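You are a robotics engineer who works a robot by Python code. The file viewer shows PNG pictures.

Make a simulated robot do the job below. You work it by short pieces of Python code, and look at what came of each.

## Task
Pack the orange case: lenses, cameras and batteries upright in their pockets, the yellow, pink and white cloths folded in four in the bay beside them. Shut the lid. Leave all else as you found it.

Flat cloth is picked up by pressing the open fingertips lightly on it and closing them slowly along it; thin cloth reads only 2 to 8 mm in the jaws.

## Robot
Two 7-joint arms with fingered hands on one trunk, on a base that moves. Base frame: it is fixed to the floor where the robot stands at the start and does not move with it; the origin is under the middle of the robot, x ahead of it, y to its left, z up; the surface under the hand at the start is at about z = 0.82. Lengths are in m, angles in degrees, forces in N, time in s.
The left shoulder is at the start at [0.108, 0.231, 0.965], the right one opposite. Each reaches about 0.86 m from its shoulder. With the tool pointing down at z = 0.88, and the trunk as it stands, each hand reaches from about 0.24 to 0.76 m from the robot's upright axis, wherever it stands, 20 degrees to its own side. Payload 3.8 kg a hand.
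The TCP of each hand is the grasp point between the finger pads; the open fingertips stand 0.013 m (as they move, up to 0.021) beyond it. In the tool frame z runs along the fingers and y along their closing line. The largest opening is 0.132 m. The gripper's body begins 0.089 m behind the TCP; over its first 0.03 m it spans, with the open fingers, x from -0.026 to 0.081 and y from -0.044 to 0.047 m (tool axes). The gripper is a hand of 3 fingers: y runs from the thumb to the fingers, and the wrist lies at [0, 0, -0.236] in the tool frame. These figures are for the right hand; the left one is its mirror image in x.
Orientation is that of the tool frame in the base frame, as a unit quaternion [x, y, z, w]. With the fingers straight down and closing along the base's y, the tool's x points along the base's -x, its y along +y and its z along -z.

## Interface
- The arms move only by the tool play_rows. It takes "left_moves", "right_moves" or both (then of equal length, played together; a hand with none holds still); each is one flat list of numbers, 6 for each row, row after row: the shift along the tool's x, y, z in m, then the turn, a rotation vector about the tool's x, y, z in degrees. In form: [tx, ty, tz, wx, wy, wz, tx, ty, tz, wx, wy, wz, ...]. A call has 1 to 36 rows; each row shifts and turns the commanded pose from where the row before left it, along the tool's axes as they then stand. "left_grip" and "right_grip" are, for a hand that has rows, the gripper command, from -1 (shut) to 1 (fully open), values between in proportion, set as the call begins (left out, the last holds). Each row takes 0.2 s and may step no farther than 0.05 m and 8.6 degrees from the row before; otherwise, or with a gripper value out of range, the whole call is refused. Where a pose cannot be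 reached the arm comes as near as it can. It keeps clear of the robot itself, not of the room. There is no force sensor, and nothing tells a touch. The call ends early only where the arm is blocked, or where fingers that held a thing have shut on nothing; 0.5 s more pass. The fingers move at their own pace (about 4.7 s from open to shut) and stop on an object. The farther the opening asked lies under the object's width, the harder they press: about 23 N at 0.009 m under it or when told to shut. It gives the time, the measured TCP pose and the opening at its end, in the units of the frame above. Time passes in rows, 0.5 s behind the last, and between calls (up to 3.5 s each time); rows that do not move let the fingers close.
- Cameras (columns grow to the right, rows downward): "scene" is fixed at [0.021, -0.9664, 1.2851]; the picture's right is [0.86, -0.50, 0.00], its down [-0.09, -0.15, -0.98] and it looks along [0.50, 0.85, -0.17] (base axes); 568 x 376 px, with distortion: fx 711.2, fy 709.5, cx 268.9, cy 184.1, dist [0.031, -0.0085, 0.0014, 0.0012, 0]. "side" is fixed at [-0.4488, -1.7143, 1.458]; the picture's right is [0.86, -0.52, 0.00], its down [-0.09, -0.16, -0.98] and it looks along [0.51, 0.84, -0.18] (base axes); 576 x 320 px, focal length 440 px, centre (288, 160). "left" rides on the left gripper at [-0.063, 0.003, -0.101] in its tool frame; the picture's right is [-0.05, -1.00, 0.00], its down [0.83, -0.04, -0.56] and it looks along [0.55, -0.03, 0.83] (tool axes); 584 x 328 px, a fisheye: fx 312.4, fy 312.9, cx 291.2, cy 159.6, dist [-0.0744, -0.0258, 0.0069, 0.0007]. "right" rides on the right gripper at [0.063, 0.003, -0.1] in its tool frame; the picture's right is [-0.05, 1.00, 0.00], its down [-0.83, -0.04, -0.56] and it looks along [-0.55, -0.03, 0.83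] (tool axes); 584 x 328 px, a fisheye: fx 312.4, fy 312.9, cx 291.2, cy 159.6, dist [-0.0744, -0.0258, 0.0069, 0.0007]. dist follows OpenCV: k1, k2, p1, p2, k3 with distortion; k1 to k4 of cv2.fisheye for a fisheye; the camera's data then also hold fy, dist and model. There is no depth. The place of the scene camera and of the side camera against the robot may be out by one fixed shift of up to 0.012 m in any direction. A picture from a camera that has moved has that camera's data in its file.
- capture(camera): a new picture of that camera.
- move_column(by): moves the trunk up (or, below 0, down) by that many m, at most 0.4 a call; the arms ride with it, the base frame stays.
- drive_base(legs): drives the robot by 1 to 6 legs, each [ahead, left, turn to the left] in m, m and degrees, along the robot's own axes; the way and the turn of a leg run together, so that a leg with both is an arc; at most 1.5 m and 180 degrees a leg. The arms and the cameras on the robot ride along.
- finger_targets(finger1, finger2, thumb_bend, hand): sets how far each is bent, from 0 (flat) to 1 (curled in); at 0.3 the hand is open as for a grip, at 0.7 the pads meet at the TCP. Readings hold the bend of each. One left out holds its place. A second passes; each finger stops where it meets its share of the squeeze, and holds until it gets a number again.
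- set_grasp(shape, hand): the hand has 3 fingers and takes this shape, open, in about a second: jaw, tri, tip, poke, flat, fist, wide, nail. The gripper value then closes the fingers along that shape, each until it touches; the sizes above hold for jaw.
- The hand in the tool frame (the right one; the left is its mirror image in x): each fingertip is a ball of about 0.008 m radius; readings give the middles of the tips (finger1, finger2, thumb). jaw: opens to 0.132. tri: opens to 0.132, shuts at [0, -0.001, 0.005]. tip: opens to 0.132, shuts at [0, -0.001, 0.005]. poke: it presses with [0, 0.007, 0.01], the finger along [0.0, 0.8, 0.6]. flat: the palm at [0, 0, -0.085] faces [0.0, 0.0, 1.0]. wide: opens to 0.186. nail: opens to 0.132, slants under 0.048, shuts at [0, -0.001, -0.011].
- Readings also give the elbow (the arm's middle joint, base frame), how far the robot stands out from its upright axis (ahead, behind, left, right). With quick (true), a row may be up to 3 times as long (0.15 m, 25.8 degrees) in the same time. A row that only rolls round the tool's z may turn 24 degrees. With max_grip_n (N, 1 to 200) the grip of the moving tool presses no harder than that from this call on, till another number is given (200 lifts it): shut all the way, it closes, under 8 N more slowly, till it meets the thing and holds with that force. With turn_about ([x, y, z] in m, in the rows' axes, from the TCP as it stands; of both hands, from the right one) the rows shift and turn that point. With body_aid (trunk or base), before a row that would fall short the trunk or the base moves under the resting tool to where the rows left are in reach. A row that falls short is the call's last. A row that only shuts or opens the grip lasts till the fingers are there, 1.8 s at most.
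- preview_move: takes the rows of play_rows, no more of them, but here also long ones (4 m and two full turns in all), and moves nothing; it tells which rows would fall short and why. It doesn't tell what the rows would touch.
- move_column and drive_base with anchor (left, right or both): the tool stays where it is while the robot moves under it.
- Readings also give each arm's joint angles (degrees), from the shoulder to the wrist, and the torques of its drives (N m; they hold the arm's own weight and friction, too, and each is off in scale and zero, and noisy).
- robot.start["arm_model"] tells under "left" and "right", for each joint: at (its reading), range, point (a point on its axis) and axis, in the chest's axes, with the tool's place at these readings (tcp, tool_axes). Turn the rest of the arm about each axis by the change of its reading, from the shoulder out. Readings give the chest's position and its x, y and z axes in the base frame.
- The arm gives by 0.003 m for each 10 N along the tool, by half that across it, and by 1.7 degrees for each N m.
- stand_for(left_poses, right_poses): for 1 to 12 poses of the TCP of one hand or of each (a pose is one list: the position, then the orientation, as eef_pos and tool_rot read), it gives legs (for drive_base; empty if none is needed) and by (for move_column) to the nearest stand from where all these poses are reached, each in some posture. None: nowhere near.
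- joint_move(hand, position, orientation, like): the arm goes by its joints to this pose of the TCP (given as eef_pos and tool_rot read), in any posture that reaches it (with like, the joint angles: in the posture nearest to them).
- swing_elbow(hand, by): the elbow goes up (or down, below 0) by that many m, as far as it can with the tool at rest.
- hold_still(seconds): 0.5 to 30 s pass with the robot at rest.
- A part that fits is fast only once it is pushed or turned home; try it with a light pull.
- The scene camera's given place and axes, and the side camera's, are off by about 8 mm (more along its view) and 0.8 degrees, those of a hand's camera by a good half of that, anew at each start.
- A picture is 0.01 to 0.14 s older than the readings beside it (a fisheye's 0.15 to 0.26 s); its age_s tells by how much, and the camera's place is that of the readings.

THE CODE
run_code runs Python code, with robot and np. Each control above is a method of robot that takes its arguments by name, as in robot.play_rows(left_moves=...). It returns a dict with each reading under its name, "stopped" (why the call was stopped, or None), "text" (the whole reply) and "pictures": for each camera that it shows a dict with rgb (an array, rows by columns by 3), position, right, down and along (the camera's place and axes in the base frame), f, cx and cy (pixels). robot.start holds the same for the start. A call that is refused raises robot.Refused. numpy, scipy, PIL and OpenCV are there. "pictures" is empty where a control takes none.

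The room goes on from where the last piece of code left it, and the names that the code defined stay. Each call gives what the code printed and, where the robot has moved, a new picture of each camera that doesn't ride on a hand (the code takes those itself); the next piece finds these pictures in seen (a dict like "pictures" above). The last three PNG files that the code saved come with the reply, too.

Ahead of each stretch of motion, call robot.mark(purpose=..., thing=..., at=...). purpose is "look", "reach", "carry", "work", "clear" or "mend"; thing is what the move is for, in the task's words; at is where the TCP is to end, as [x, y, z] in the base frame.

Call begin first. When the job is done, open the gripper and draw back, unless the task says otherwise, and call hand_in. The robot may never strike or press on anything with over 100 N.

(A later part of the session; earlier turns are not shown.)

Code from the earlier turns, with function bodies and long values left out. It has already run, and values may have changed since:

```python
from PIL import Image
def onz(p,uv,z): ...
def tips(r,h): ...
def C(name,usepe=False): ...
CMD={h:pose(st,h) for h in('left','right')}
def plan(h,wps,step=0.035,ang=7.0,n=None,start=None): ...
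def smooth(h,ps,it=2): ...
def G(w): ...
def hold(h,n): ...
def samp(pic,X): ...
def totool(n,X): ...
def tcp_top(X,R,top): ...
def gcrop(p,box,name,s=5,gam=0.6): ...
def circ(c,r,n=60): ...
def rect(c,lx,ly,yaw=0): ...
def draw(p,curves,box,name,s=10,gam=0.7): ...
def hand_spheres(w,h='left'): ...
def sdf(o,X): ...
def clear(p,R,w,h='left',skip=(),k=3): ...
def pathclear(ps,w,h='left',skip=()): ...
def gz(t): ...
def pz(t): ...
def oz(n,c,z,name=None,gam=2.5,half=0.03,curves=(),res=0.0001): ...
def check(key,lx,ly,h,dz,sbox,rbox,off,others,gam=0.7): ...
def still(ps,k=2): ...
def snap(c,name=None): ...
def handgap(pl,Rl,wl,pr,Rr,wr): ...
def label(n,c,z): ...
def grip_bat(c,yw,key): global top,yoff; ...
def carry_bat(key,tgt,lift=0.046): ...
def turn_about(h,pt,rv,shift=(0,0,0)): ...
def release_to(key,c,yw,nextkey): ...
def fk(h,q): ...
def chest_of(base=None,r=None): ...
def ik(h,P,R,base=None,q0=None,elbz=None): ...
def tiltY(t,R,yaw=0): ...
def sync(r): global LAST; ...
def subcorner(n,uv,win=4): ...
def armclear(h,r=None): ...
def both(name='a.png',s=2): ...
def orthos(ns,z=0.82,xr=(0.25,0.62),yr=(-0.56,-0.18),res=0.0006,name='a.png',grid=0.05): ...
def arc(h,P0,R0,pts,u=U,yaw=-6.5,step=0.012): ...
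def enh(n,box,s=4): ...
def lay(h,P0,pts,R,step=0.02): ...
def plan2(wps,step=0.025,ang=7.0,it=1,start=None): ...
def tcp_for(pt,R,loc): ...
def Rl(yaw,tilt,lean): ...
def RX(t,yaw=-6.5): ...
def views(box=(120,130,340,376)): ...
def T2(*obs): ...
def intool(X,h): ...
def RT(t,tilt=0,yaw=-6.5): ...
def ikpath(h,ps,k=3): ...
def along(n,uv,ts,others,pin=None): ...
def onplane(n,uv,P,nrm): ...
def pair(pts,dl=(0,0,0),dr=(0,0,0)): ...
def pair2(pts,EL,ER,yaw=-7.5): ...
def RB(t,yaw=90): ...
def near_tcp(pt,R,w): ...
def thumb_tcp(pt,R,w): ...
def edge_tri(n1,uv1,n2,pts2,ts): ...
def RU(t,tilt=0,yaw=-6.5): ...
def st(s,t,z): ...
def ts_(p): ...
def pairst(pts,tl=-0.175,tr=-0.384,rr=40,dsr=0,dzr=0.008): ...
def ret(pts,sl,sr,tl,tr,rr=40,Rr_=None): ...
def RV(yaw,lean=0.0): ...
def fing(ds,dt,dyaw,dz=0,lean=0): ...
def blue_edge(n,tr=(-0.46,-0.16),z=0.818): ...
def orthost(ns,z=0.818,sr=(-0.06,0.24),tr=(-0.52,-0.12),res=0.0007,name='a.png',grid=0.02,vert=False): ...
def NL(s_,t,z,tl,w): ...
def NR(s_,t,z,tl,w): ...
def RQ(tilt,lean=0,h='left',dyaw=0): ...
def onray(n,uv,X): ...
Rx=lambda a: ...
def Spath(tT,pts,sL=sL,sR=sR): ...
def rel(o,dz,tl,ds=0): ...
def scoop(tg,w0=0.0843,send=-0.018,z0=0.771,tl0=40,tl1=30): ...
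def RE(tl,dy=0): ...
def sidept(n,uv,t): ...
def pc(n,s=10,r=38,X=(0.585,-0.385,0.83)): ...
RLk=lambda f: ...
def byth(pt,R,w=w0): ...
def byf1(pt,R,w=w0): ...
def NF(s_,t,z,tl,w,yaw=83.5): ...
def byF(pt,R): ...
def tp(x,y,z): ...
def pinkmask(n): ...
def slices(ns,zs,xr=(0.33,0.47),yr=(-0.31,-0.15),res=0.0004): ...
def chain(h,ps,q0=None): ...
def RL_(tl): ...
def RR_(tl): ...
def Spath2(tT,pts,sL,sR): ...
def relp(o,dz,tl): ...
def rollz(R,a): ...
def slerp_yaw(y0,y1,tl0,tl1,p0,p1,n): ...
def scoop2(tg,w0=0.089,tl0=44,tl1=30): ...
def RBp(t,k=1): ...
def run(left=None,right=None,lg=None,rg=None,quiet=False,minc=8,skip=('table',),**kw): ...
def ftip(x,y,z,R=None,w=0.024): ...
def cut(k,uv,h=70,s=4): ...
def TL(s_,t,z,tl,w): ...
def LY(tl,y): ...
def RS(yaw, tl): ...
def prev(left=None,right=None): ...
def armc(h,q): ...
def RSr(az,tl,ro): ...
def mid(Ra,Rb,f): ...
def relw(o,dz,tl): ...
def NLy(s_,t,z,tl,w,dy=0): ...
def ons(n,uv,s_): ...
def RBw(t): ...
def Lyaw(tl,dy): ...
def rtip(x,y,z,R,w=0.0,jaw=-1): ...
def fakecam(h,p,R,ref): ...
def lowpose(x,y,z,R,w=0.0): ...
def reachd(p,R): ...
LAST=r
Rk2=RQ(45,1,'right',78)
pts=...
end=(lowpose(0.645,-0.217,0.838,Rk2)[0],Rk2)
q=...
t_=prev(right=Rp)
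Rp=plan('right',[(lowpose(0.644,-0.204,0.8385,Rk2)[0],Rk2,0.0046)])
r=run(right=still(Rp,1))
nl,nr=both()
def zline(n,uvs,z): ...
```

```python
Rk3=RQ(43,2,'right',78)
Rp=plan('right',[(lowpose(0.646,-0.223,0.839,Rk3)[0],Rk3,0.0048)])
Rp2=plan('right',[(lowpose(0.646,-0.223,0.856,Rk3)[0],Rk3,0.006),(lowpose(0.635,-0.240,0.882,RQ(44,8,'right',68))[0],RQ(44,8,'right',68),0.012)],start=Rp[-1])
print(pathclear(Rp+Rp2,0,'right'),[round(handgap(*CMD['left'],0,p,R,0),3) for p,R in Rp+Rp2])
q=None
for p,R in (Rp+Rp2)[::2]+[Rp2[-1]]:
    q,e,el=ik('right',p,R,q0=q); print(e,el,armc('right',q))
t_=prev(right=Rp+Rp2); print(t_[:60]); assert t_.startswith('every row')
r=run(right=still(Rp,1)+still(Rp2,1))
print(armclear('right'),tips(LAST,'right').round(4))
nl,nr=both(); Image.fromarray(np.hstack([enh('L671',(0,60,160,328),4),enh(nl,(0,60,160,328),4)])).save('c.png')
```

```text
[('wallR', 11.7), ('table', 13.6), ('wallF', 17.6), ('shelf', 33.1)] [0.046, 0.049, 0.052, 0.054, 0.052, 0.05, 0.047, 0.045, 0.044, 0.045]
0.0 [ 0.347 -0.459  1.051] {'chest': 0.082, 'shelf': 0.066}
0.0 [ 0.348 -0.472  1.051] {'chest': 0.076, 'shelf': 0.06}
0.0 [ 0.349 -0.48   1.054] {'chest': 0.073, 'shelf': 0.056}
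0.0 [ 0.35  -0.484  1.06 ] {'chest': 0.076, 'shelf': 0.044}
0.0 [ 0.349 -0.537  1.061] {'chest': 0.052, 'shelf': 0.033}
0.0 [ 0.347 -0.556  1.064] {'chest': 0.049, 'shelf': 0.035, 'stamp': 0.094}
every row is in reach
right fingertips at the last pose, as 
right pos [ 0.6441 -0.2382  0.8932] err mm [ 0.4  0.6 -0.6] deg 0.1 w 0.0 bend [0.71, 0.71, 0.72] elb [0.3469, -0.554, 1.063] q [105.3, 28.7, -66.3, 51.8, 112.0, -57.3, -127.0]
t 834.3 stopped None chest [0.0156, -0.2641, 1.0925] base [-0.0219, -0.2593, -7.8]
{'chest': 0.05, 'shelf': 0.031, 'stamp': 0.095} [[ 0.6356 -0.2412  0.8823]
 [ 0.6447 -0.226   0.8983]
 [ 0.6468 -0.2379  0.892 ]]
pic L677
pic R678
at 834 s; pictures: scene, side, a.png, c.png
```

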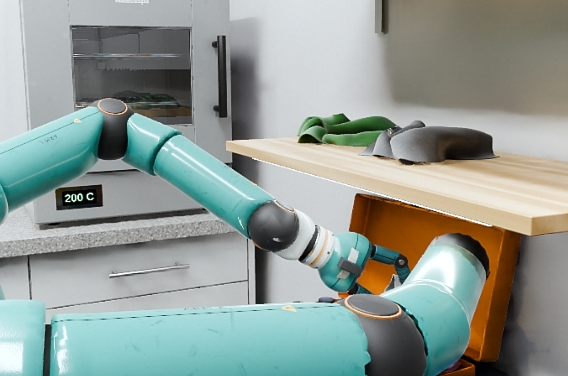

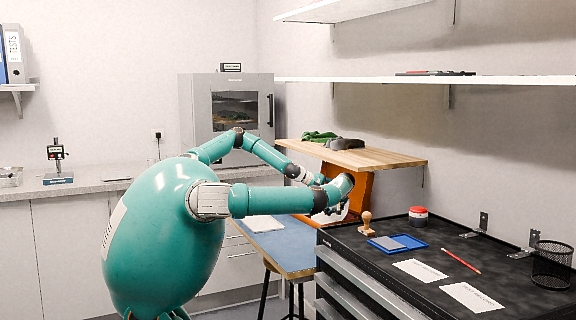

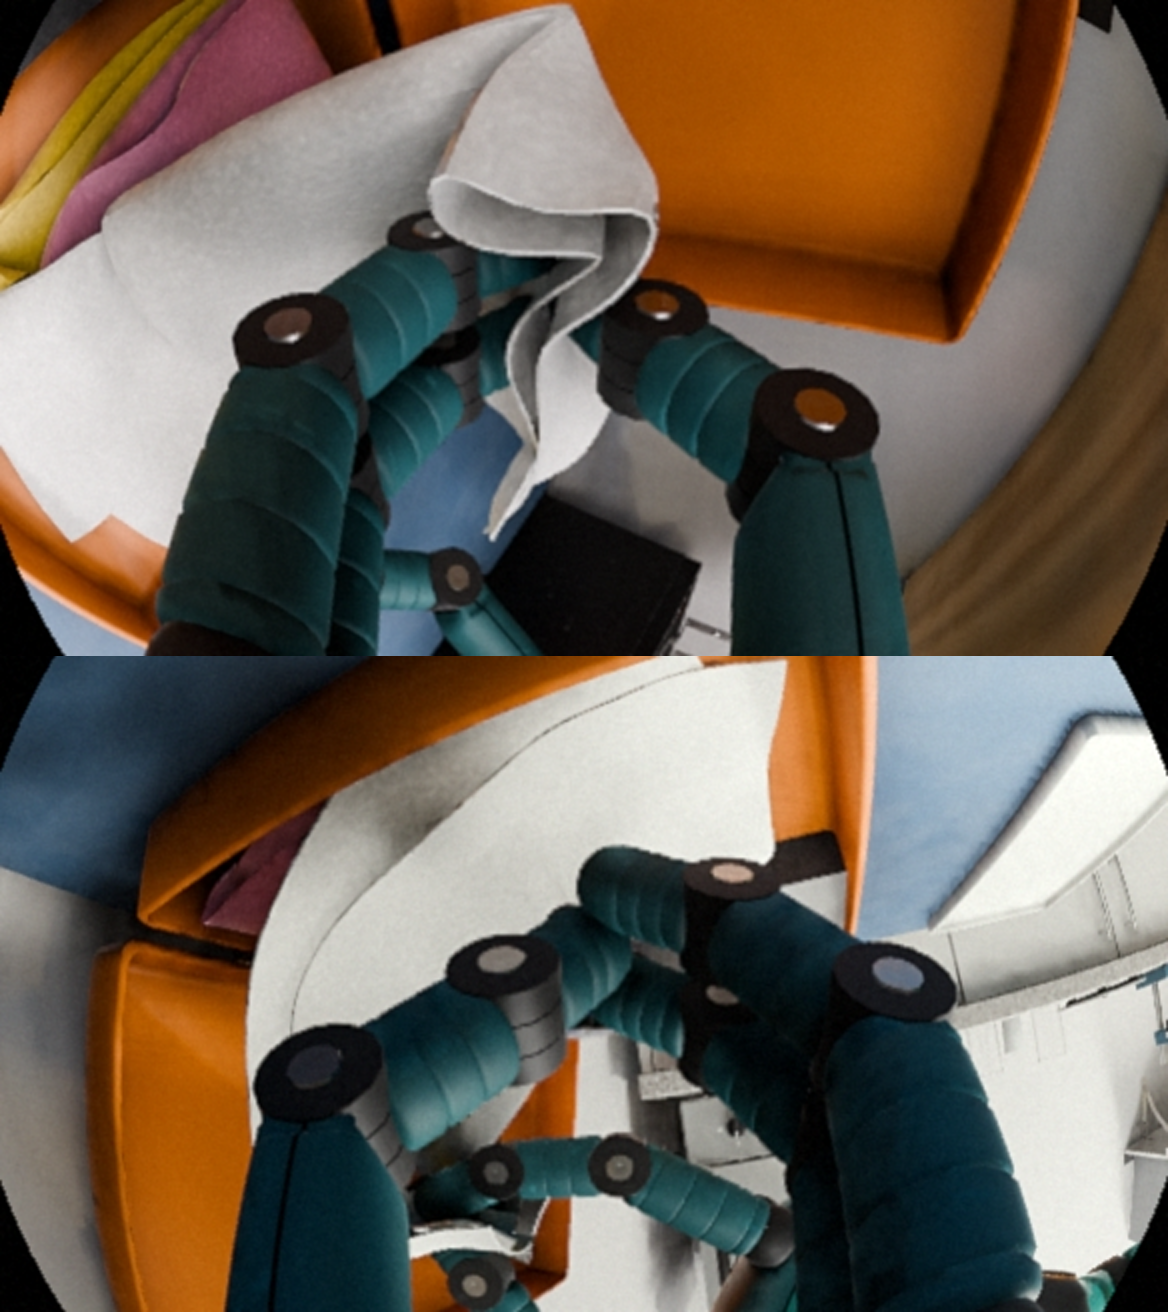

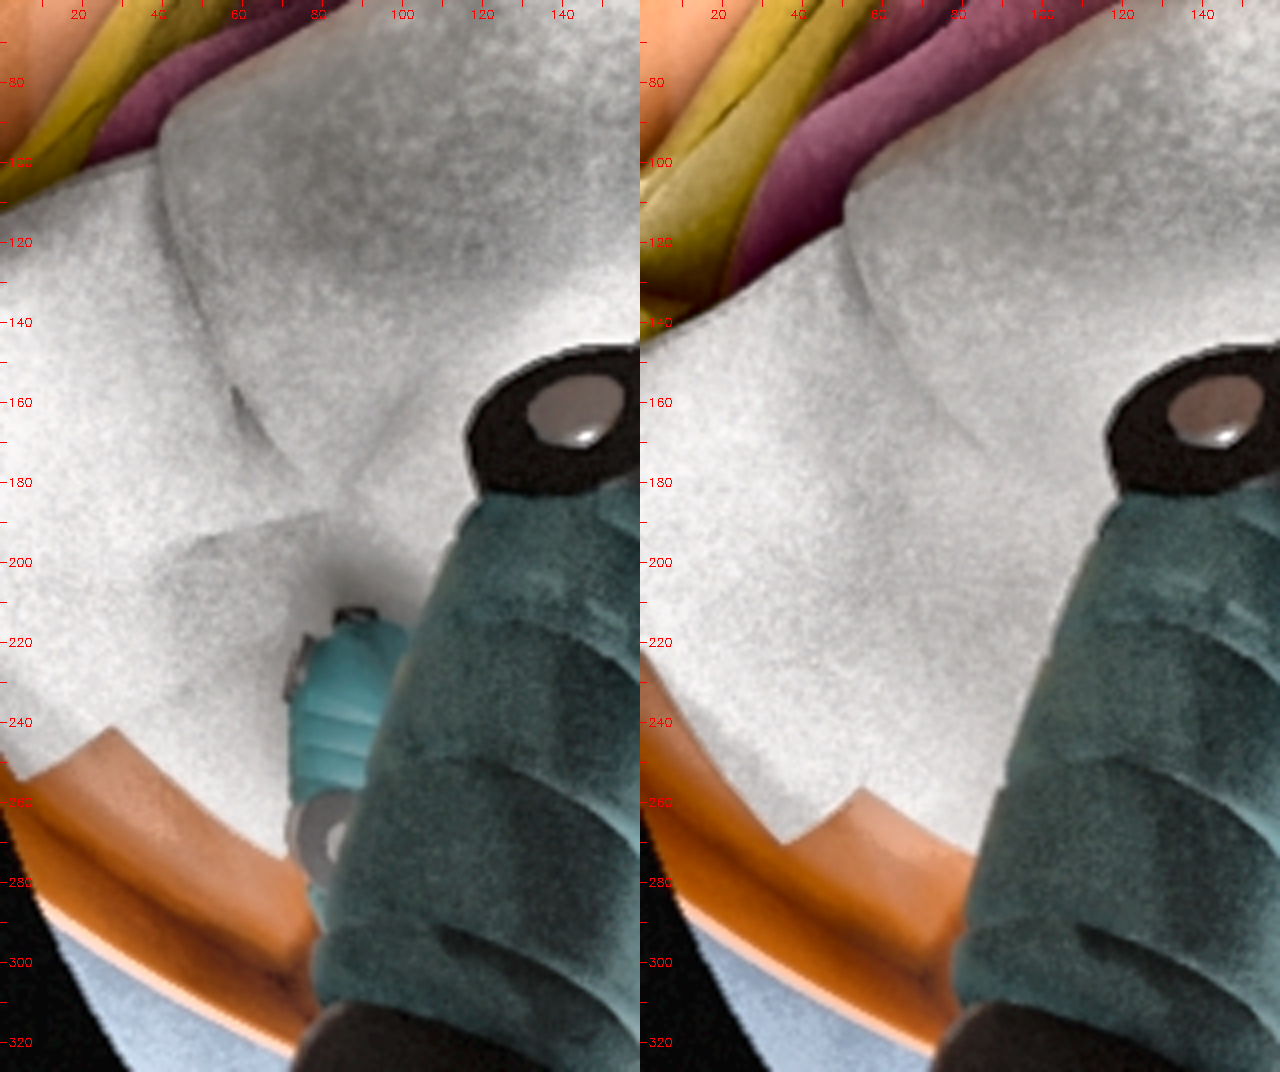

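```python
zline('L677',[(36,271),(55,257),(83,274),(0,224)],0.826); zline('L677',[(0,145),(50,116)],0.86)
T2(('L677',(36,271)),('R678',(393,3)))
Lp=plan('left',[((0.731,-0.190,0.945),Lyaw(61,0))],ang=5)
print([round(handgap(p,R,0,*CMD['right'],0),3) for p,R in Lp])
assert min(handgap(p,R,0,*CMD['right'],0) for p,R in Lp)>0.015
r=run(left=still(Lp,1),lg=-1)
nl,nr=both(); Image.fromarray(np.hstack([enh('L667',(0,0,160,328),4),enh(nl,(0,0,160,328),4)])).save('c.png')
```

```text
L677 [[0.597, -0.216], [0.617, -0.225], [0.618, -0.257], [0.609, -0.171]]
L677 [[0.65, -0.133], [0.68, -0.147]]
[ 0.5947 -0.2148  0.8276] [0.003, 0.003]
[0.04, 0.036, 0.032, 0.024]
left pos [ 0.7303 -0.1898  0.9445] err mm [-0.7  0.2 -0.5] deg 0.2 w 0.0 bend [0.71, 0.71, 0.7] elb [0.392, 0.0481, 1.1921] q [126.5, 55.9, -111.6, 96.4, 34.7, -56.6, -73.6]
t 835.7 stopped None chest [0.0155, -0.264, 1.0925] base [-0.0219, -0.2593, -7.8]
pic L679
pic R680
at 836 s; pictures: scene, side, a.png, c.png
```

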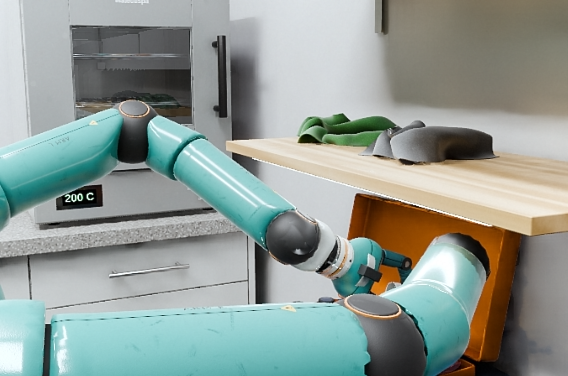

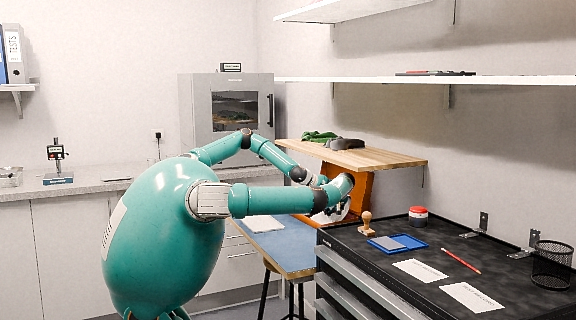

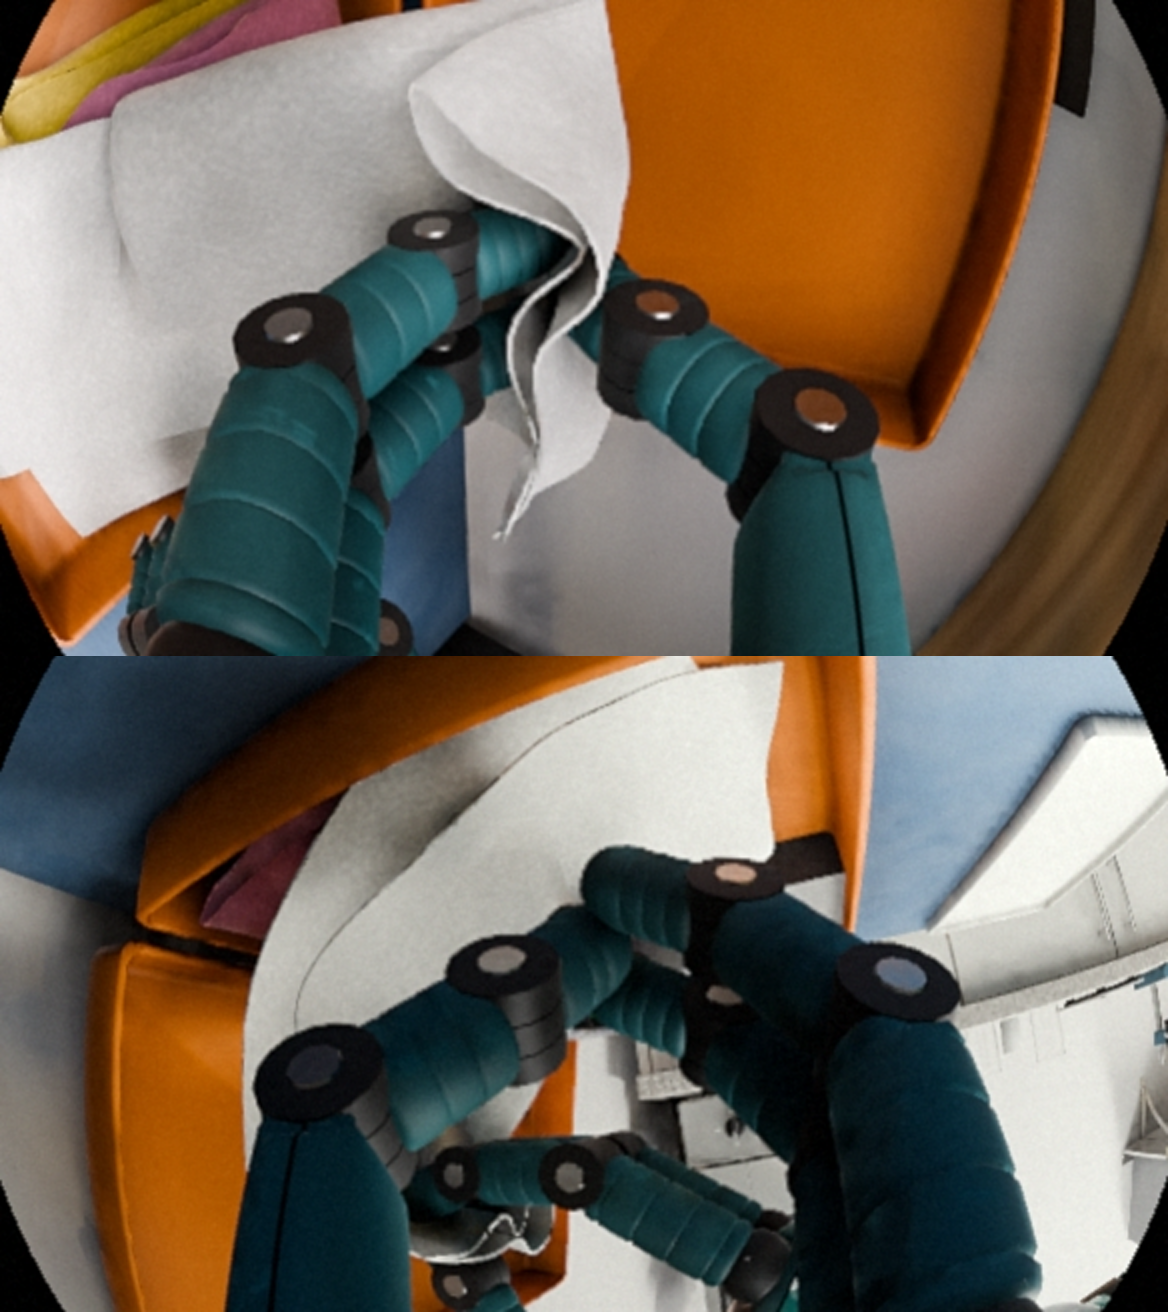

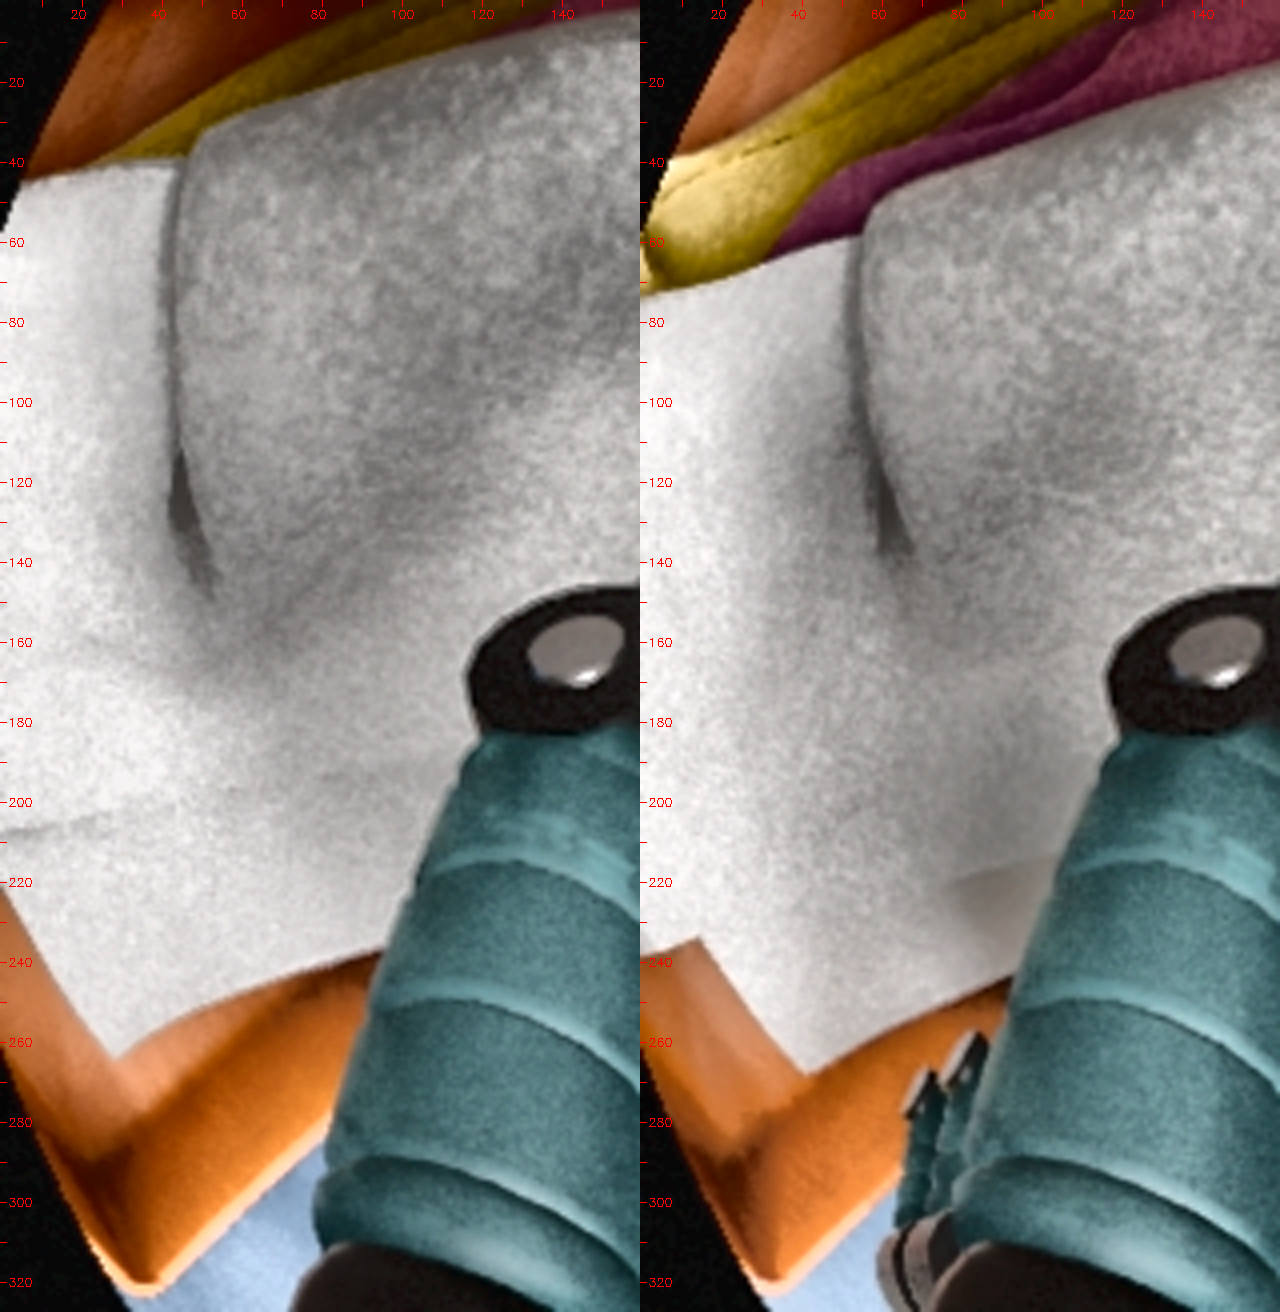

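```python
zline('L679',[(42,269),(15,234),(0,239)],0.826)
zline('R680',[(345,8),(315,18),(280,35),(250,62),(220,85),(180,113)],0.838)
Rk4=RQ(43,2,'right',78)
pts=[(0.637,-0.212,0.872,0.015),(0.637,-0.200,0.857,0.009),(0.636,-0.199,0.8385,0.0048),(0.648,-0.224,0.8395,0.0048),(0.648,-0.224,0.857,0.006)]
Rp=plan('right',[(lowpose(x,y,z,Rk4)[0],Rk4,s_) for x,y,z,s_ in pts])
Lp=plan('left',[((0.731,-0.190,0.945),Lyaw(61,-14))],ang=5); Lp=Lp+[Lp[-1]]*(len(Rp)-len(Lp))
print(len(Rp),pathclear(Rp,0,'right'),[round(handgap(a,A_,0,p,R,0),3) for (a,A_),(p,R) in zip(Lp,Rp)])
q=None
for p,R in Rp[::3]+[Rp[-1]]:
    q,e,el=ik('right',p,R,q0=q); print(e,q[3],el,armc('right',q))
print(prev(Lp,Rp)[:160])
```

```text
L679 [[0.621, -0.262], [0.619, -0.226], [0.605, -0.221]]
R680 [[0.615, -0.234], [0.629, -0.234], [0.648, -0.231], [0.671, -0.219], [0.697, -0.21], [0.74, -0.199]]
19 [('wallF', 10.3), ('wallR', 11.6), ('table', 13.4), ('shelf', 35.0)] [0.022, 0.021, 0.02, 0.017, 0.015, 0.013, 0.015, 0.018, 0.02, 0.023, 0.026, 0.03, 0.033, 0.037, 0.041, 0.045, 0.042, 0.04, 0.038]
0.0 48.0 [ 0.349 -0.539  1.063] {'chest': 0.052, 'shelf': 0.032}
0.0 35.0 [ 0.351 -0.493  1.062] {'chest': 0.071, 'shelf': 0.038}
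0.0 32.0 [ 0.35  -0.481  1.055] {'chest': 0.07, 'shelf': 0.053}
0.0 31.0 [ 0.349 -0.478  1.048] {'chest': 0.067, 'shelf': 0.065}
0.0 28.0 [ 0.349 -0.477  1.05 ] {'chest': 0.073, 'shelf': 0.056}
0.0 23.0 [ 0.349 -0.471  1.053] {'chest': 0.075, 'shelf': 0.061}
0.0 26.0 [ 0.35  -0.479  1.061] {'chest': 0.075, 'shelf': 0.046}
0.0 26.0 [ 0.35  -0.479  1.061] {'chest': 0.075, 'shelf': 0.046}
every row is in reach
left fingertips at the last pose, as now bent (base frame): [[0.736, -0.179, 0.937], [0.73, -0.202, 0.937], [0.737, -0.192, 0.947]]
right
at 836 s; pictures: scene, side
```

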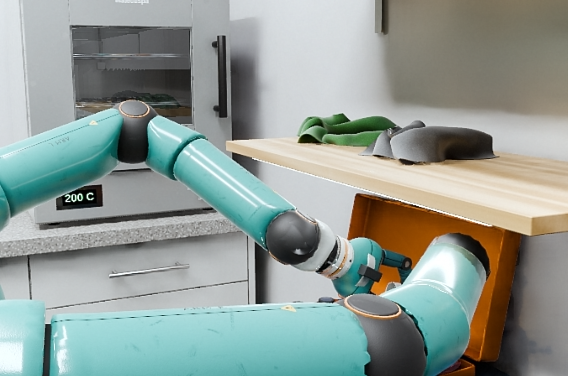

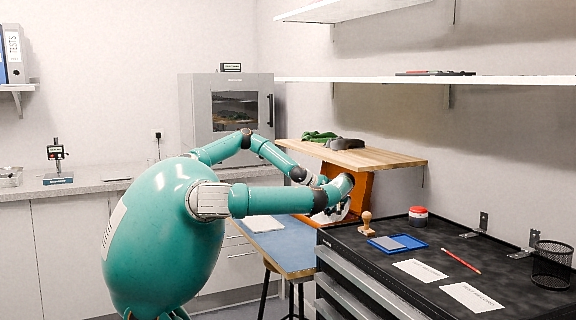

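```python
Lp=plan('left',[((0.731,-0.190,0.945),Lyaw(61,-20))],ang=6); Lp=Lp+[Lp[-1]]*(len(Rp)-len(Lp))
g=min(handgap(a,A_,0,p,R,0) for (a,A_),(p,R) in zip(Lp,Rp)); print(g); assert g>0.018
robot.mark(purpose='mend',thing='white cloth: line up the inner layer',at=list(map(float,Rp[-4][0])))
r=run(left=still(Lp,1),right=still(Rp,1),lg=-1,rg=-1)
print(armclear('right'),tips(LAST,'right').round(4))
nl,nr=both(); Image.fromarray(np.hstack([enh('L677',(0,60,160,328),4),enh(nl,(0,60,160,328),4)])).save('c.png')
```

```text
0.021481683185209686
left pos [ 0.7305 -0.1894  0.9449] err mm [-0.5  0.6 -0.1] deg 0.1 w 0.0 bend [0.71, 0.71, 0.7] elb [0.373, 0.098, 1.191] q [125.2, 65.1, -112.9, 97.4, 27.8, -32.6, -83.5]
right pos [ 0.6569 -0.2208  0.869 ] err mm [0.6 0.5 0.2] deg 0.2 w 0.0 bend [0.72, 0.72, 0.71] elb [0.35, -0.478, 1.0591] q [107.7, 15.1, -61.2, 25.7, 112.9, -66.5, -146.8]
t 840.2 stopped None chest [0.0155, -0.2642, 1.0925] base [-0.0219, -0.2593, -7.8]
{'chest': 0.077, 'shelf': 0.046} [[ 0.6499 -0.2247  0.8579]
 [ 0.6563 -0.2087  0.8742]
 [ 0.6571 -0.2198  0.8685]]
pic L681
pic R682
at 840 s; pictures: scene, side, a.png, c.png
```

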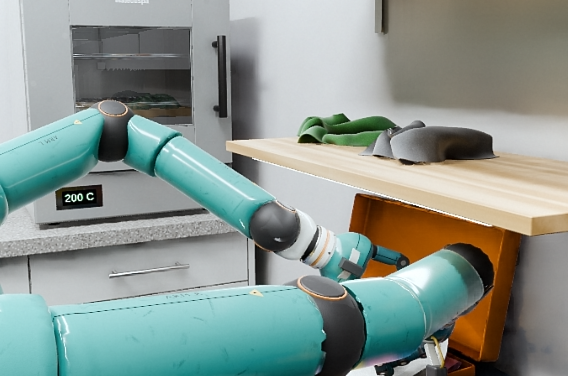

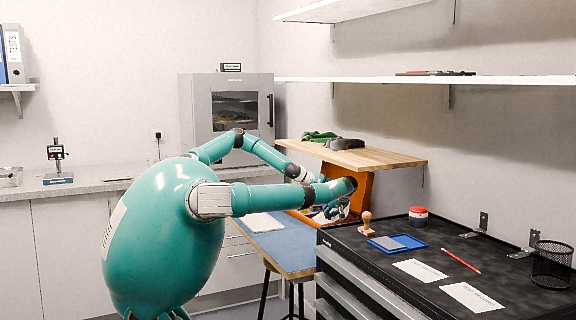

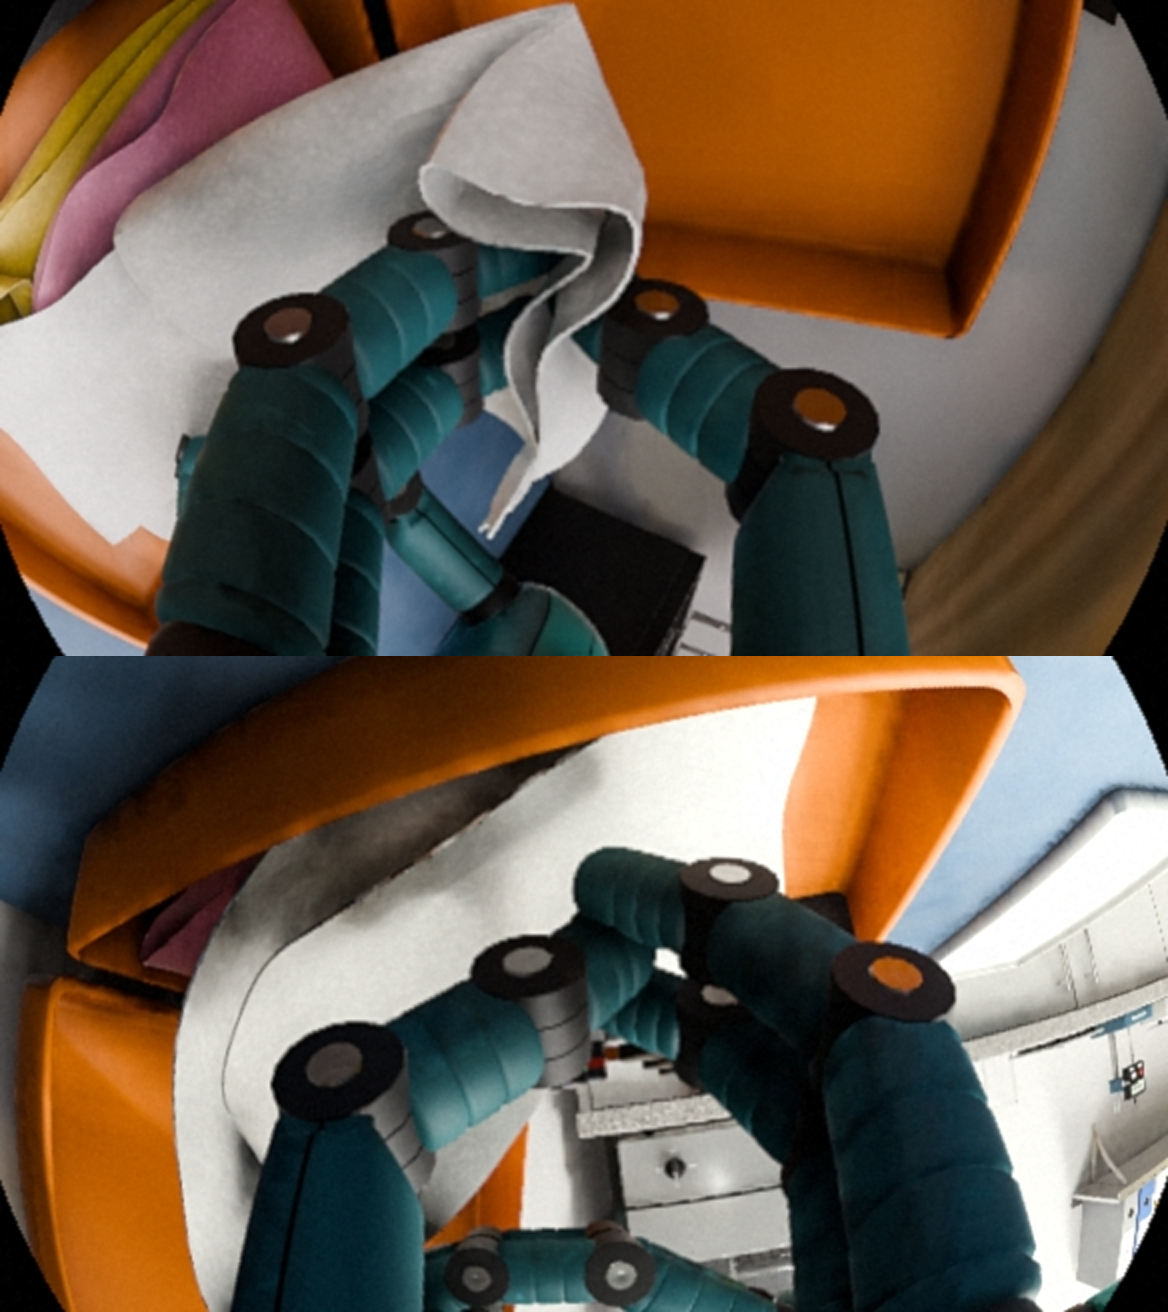

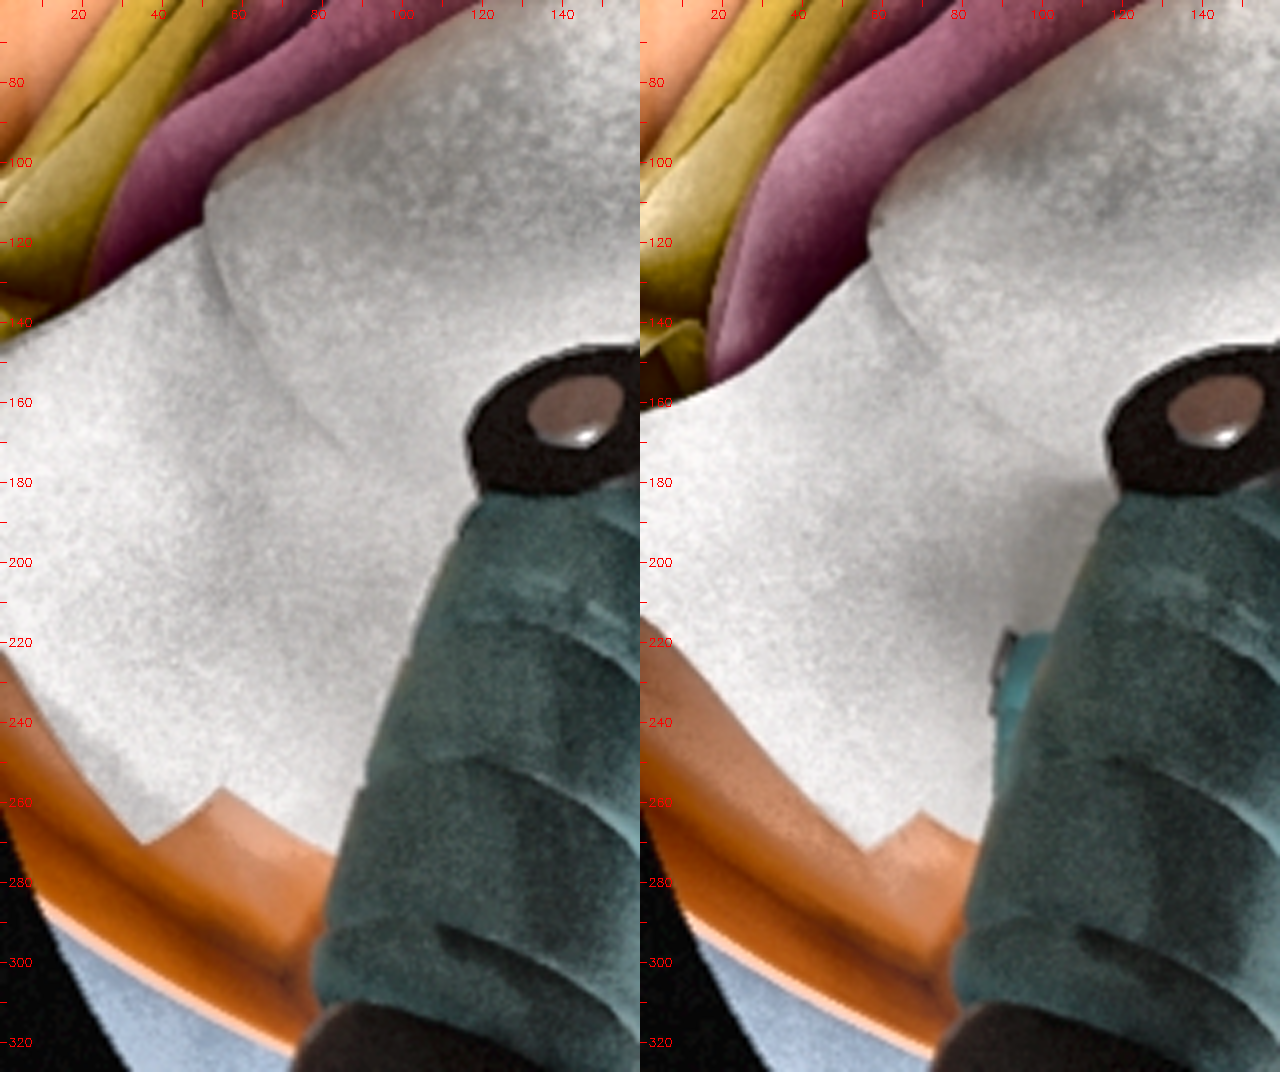

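```python
zline('L681',[(57,273),(70,263),(83,270),(0,215)],0.826)
wps=[(lowpose(0.635,-0.246,0.884,RQ(44,8,'right',66))[0],RQ(44,8,'right',66),0.012),((0.59,-0.29,0.902),RQ(40,17,'right',42),0.018),((0.545,-0.345,0.915),RQ(38,18,'right',26),0.02)]
Rp=smooth('right',plan('right',wps,ang=7),1)
Lp=hold('left',3)+plan('left',[((0.733,-0.195,0.943),Lyaw(61,0))],ang=4); Lp=Lp+[Lp[-1]]*(len(Rp)-len(Lp))
ws=[min(0.09,0.0056*i*3) for i in range(len(Rp))]
print(len(Rp),pathclear(Rp,0,'right'),[round(handgap(a,A_,0,p,R,0),3) for (a,A_),(p,R) in zip(Lp,Rp)])
q=None; mins=[]
for p,R in Rp:
    q,e,el=ik('right',p,R,q0=q); c=armc('right',q); mins.append((c.get('chest',.1),c.get('shelf',.1),c.get('stamp',.1),e))
print(mins)
t_=prev(Lp,Rp); print(t_[:60]); assert t_.startswith('every row') and min(m[0] for m in mins)>0.03 and min(m[1] for m in mins)>0.02
robot.mark(purpose='clear',thing='white cloth',at=list(map(float,Rp[-1][0])))
r=run(left=still(Lp,1),right=still(Rp,1),lg=-1,rg=-1)
print(armclear('right'))
nl,nr=both(); orthos([nl],0.83,(0.57,0.80),(-0.29,-0.08),0.0003,'c.png',0.02)
```

```text
L681 [[0.607, -0.233], [0.621, -0.24], [0.622, -0.255], [0.615, -0.168]]
12 [('shelf', 23.3), ('wallR', 24.9), ('wallF', 27.4), ('table', 38.7)] [0.044, 0.044, 0.045, 0.045, 0.052, 0.059, 0.066, 0.072, 0.082, 0.093, 0.104, 0.116]
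[(0.057, 0.044, 0.1, 0.0), (0.047, 0.041, 0.1, 0.0), (0.048, 0.028, 0.1, 0.0), (0.046, 0.029, 0.09, 0.0), (0.049, 0.024, 0.078, 0.0), (0.05, 0.03, 0.07, 0.0), (0.058, 0.022, 0.067, 0.0), (0.067, 0.021, 0.065, 0.0), (0.074, 0.021, 0.066, 0.0), (0.077, 0.027, 0.064, 0.0), (0.085, 0.029, 0.065, 0.0), (0.091, 0.033, 0.069, 0.0)]
every row is in reach
left fingertips at the last pose, as n
left pos [ 0.7326 -0.1948  0.9425] err mm [-0.4  0.2 -0.5] deg 0.1 w 0.0 bend [0.71, 0.71, 0.7] elb [0.3941, 0.043, 1.19] q [126.0, 54.7, -111.4, 95.2, 34.9, -56.7, -73.5]
right pos [ 0.546  -0.3447  0.9148] err mm [ 1.   0.3 -0.2] deg 0.1 w 0.0 bend [0.71, 0.71, 0.72] elb [0.2778, -0.709, 1.117] q [105.6, 60.8, -76.6, 100.2, 99.3, -43.6, -63.6]
t 843.2 stopped None chest [0.015, -0.264, 1.0936] base [-0.0219, -0.2593, -7.8]
{'chest': 0.095, 'shelf': 0.036, 'stamp': 0.074}
pic L683
pic R684
at 843 s; pictures: scene, side, a.png, c.png
```

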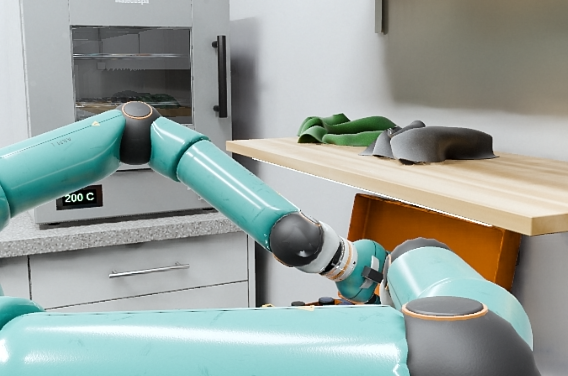

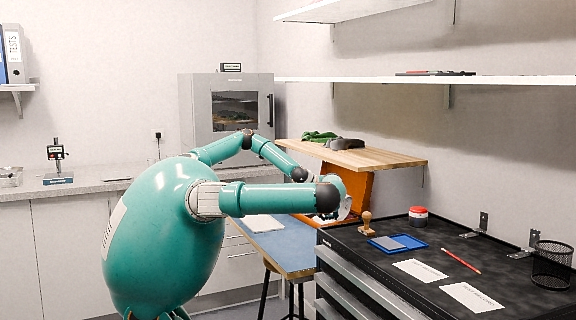

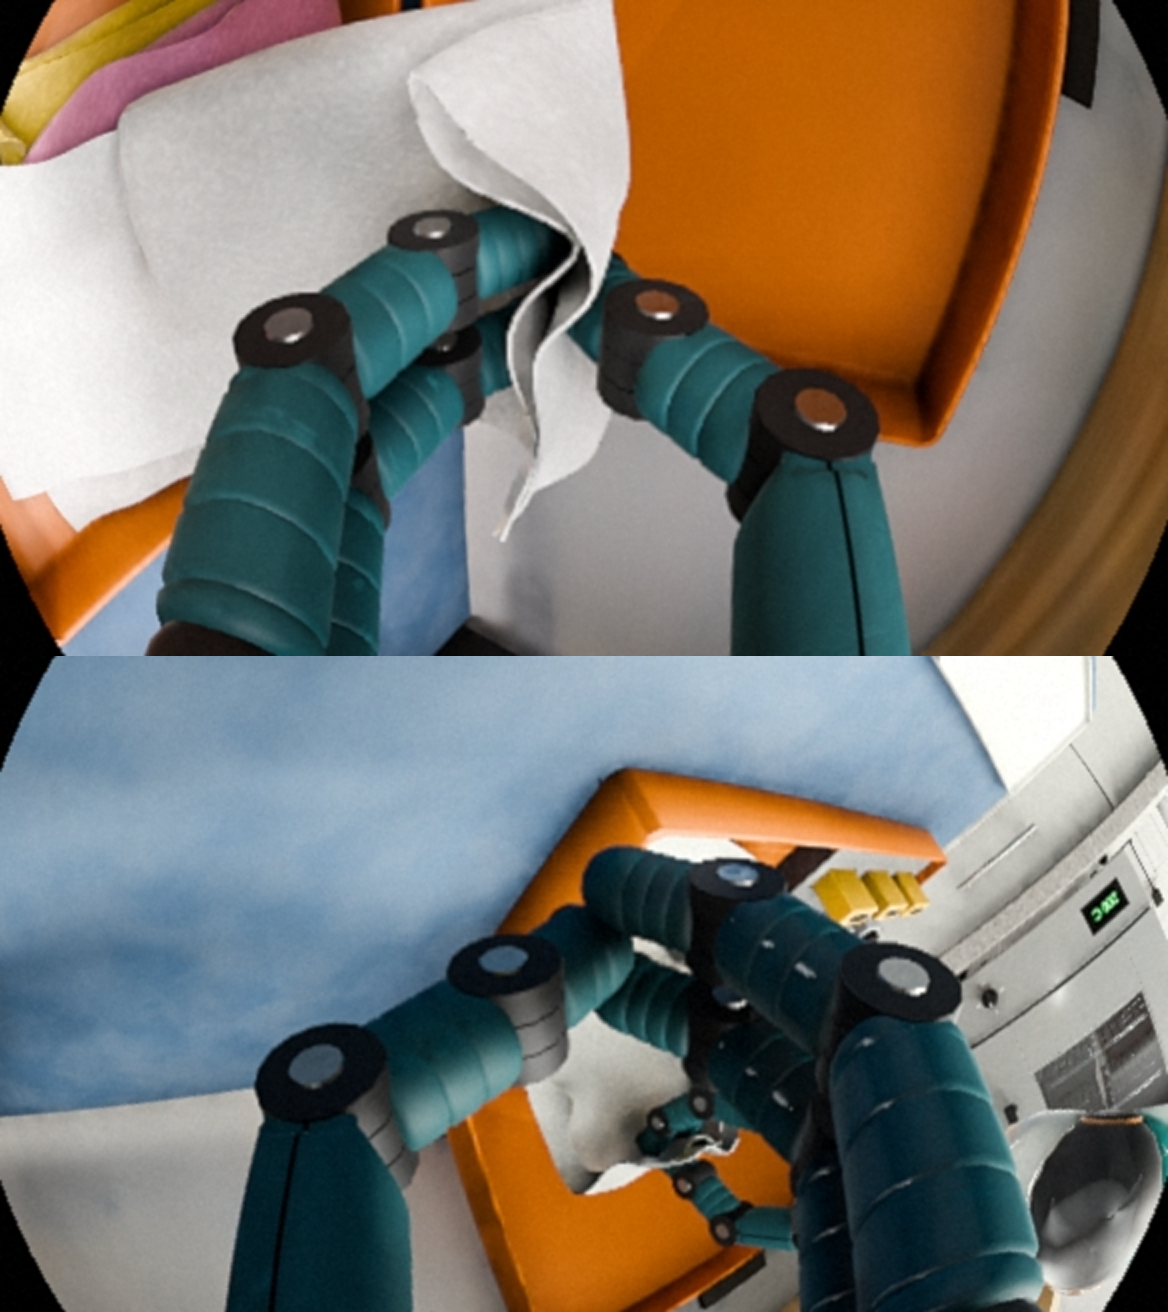

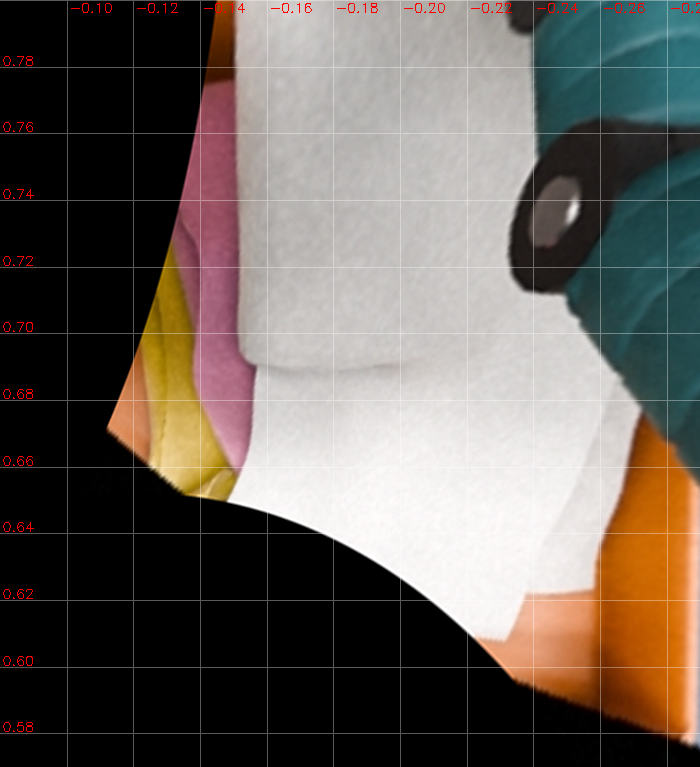

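```python
wps=[((0.724,-0.192,0.930),RBw(57),0.012),((0.705,-0.189,0.914),RBw(52),0.013),((0.684,-0.187,0.897),RBw(46),0.014),((0.668,-0.186,0.885),RBw(42),0.011),((0.660,-0.185,0.880),RBw(40),0.01)]
Lp=smooth('left',plan('left',wps),1)
print(len(Lp),pathclear(Lp,0,'left'),min(handgap(p,R,0,*CMD['right'],0.11) for p,R in Lp),clear(*CMD['right'],0.11,'right'))
t_=prev(Lp); print(t_[:60]); assert t_.startswith('every row') and min(handgap(p,R,0,*CMD['right'],0.11) for p,R in Lp)>0.02
robot.mark(purpose='work',thing='white cloth: second fold in the bay',at=list(map(float,Lp[-1][0])))
r=run(left=still(Lp,2),right=hold('right',len(Lp)+2),lg=-1,rg=G(0.11))
nl,nr=both(); Image.fromarray(enh(nr,(230,60,430,240),5)).save('b.png')
orthos([nl],0.845,(0.57,0.80),(-0.29,-0.08),0.0003,'c.png',0.02)
```

```text
9 [('wallF', 22.7), ('table', 44.3), ('shelf', 48.6), ('wallR', 63.6)] 0.06920338713151858 [('shelf', 38.1), ('table', 61.4), ('wallF', 97.7)]
every row is in reach
left fingertips at the last pose, as n
left pos [ 0.6595 -0.185   0.879 ] err mm [-0.5  0.  -1. ] deg 0.2 w 0.0 bend [0.71, 0.71, 0.7] elb [0.3881, 0.0539, 1.2] q [127.7, 57.1, -113.0, 100.5, 58.8, -54.1, -85.5]
right pos [ 0.5459 -0.3447  0.9143] err mm [ 0.9  0.3 -0.7] deg 0.1 w 0.1095 bend [0.37, 0.36, 0.37] elb [0.2778, -0.709, 1.117] q [105.5, 60.7, -76.6, 100.1, 99.3, -43.5, -63.7]
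t 845.6 stopped None chest [0.0148, -0.2641, 1.094] base [-0.0219, -0.2593, -7.8]
pic L685
pic R686
at 846 s; pictures: scene, side, a.png, b.png, c.png
```

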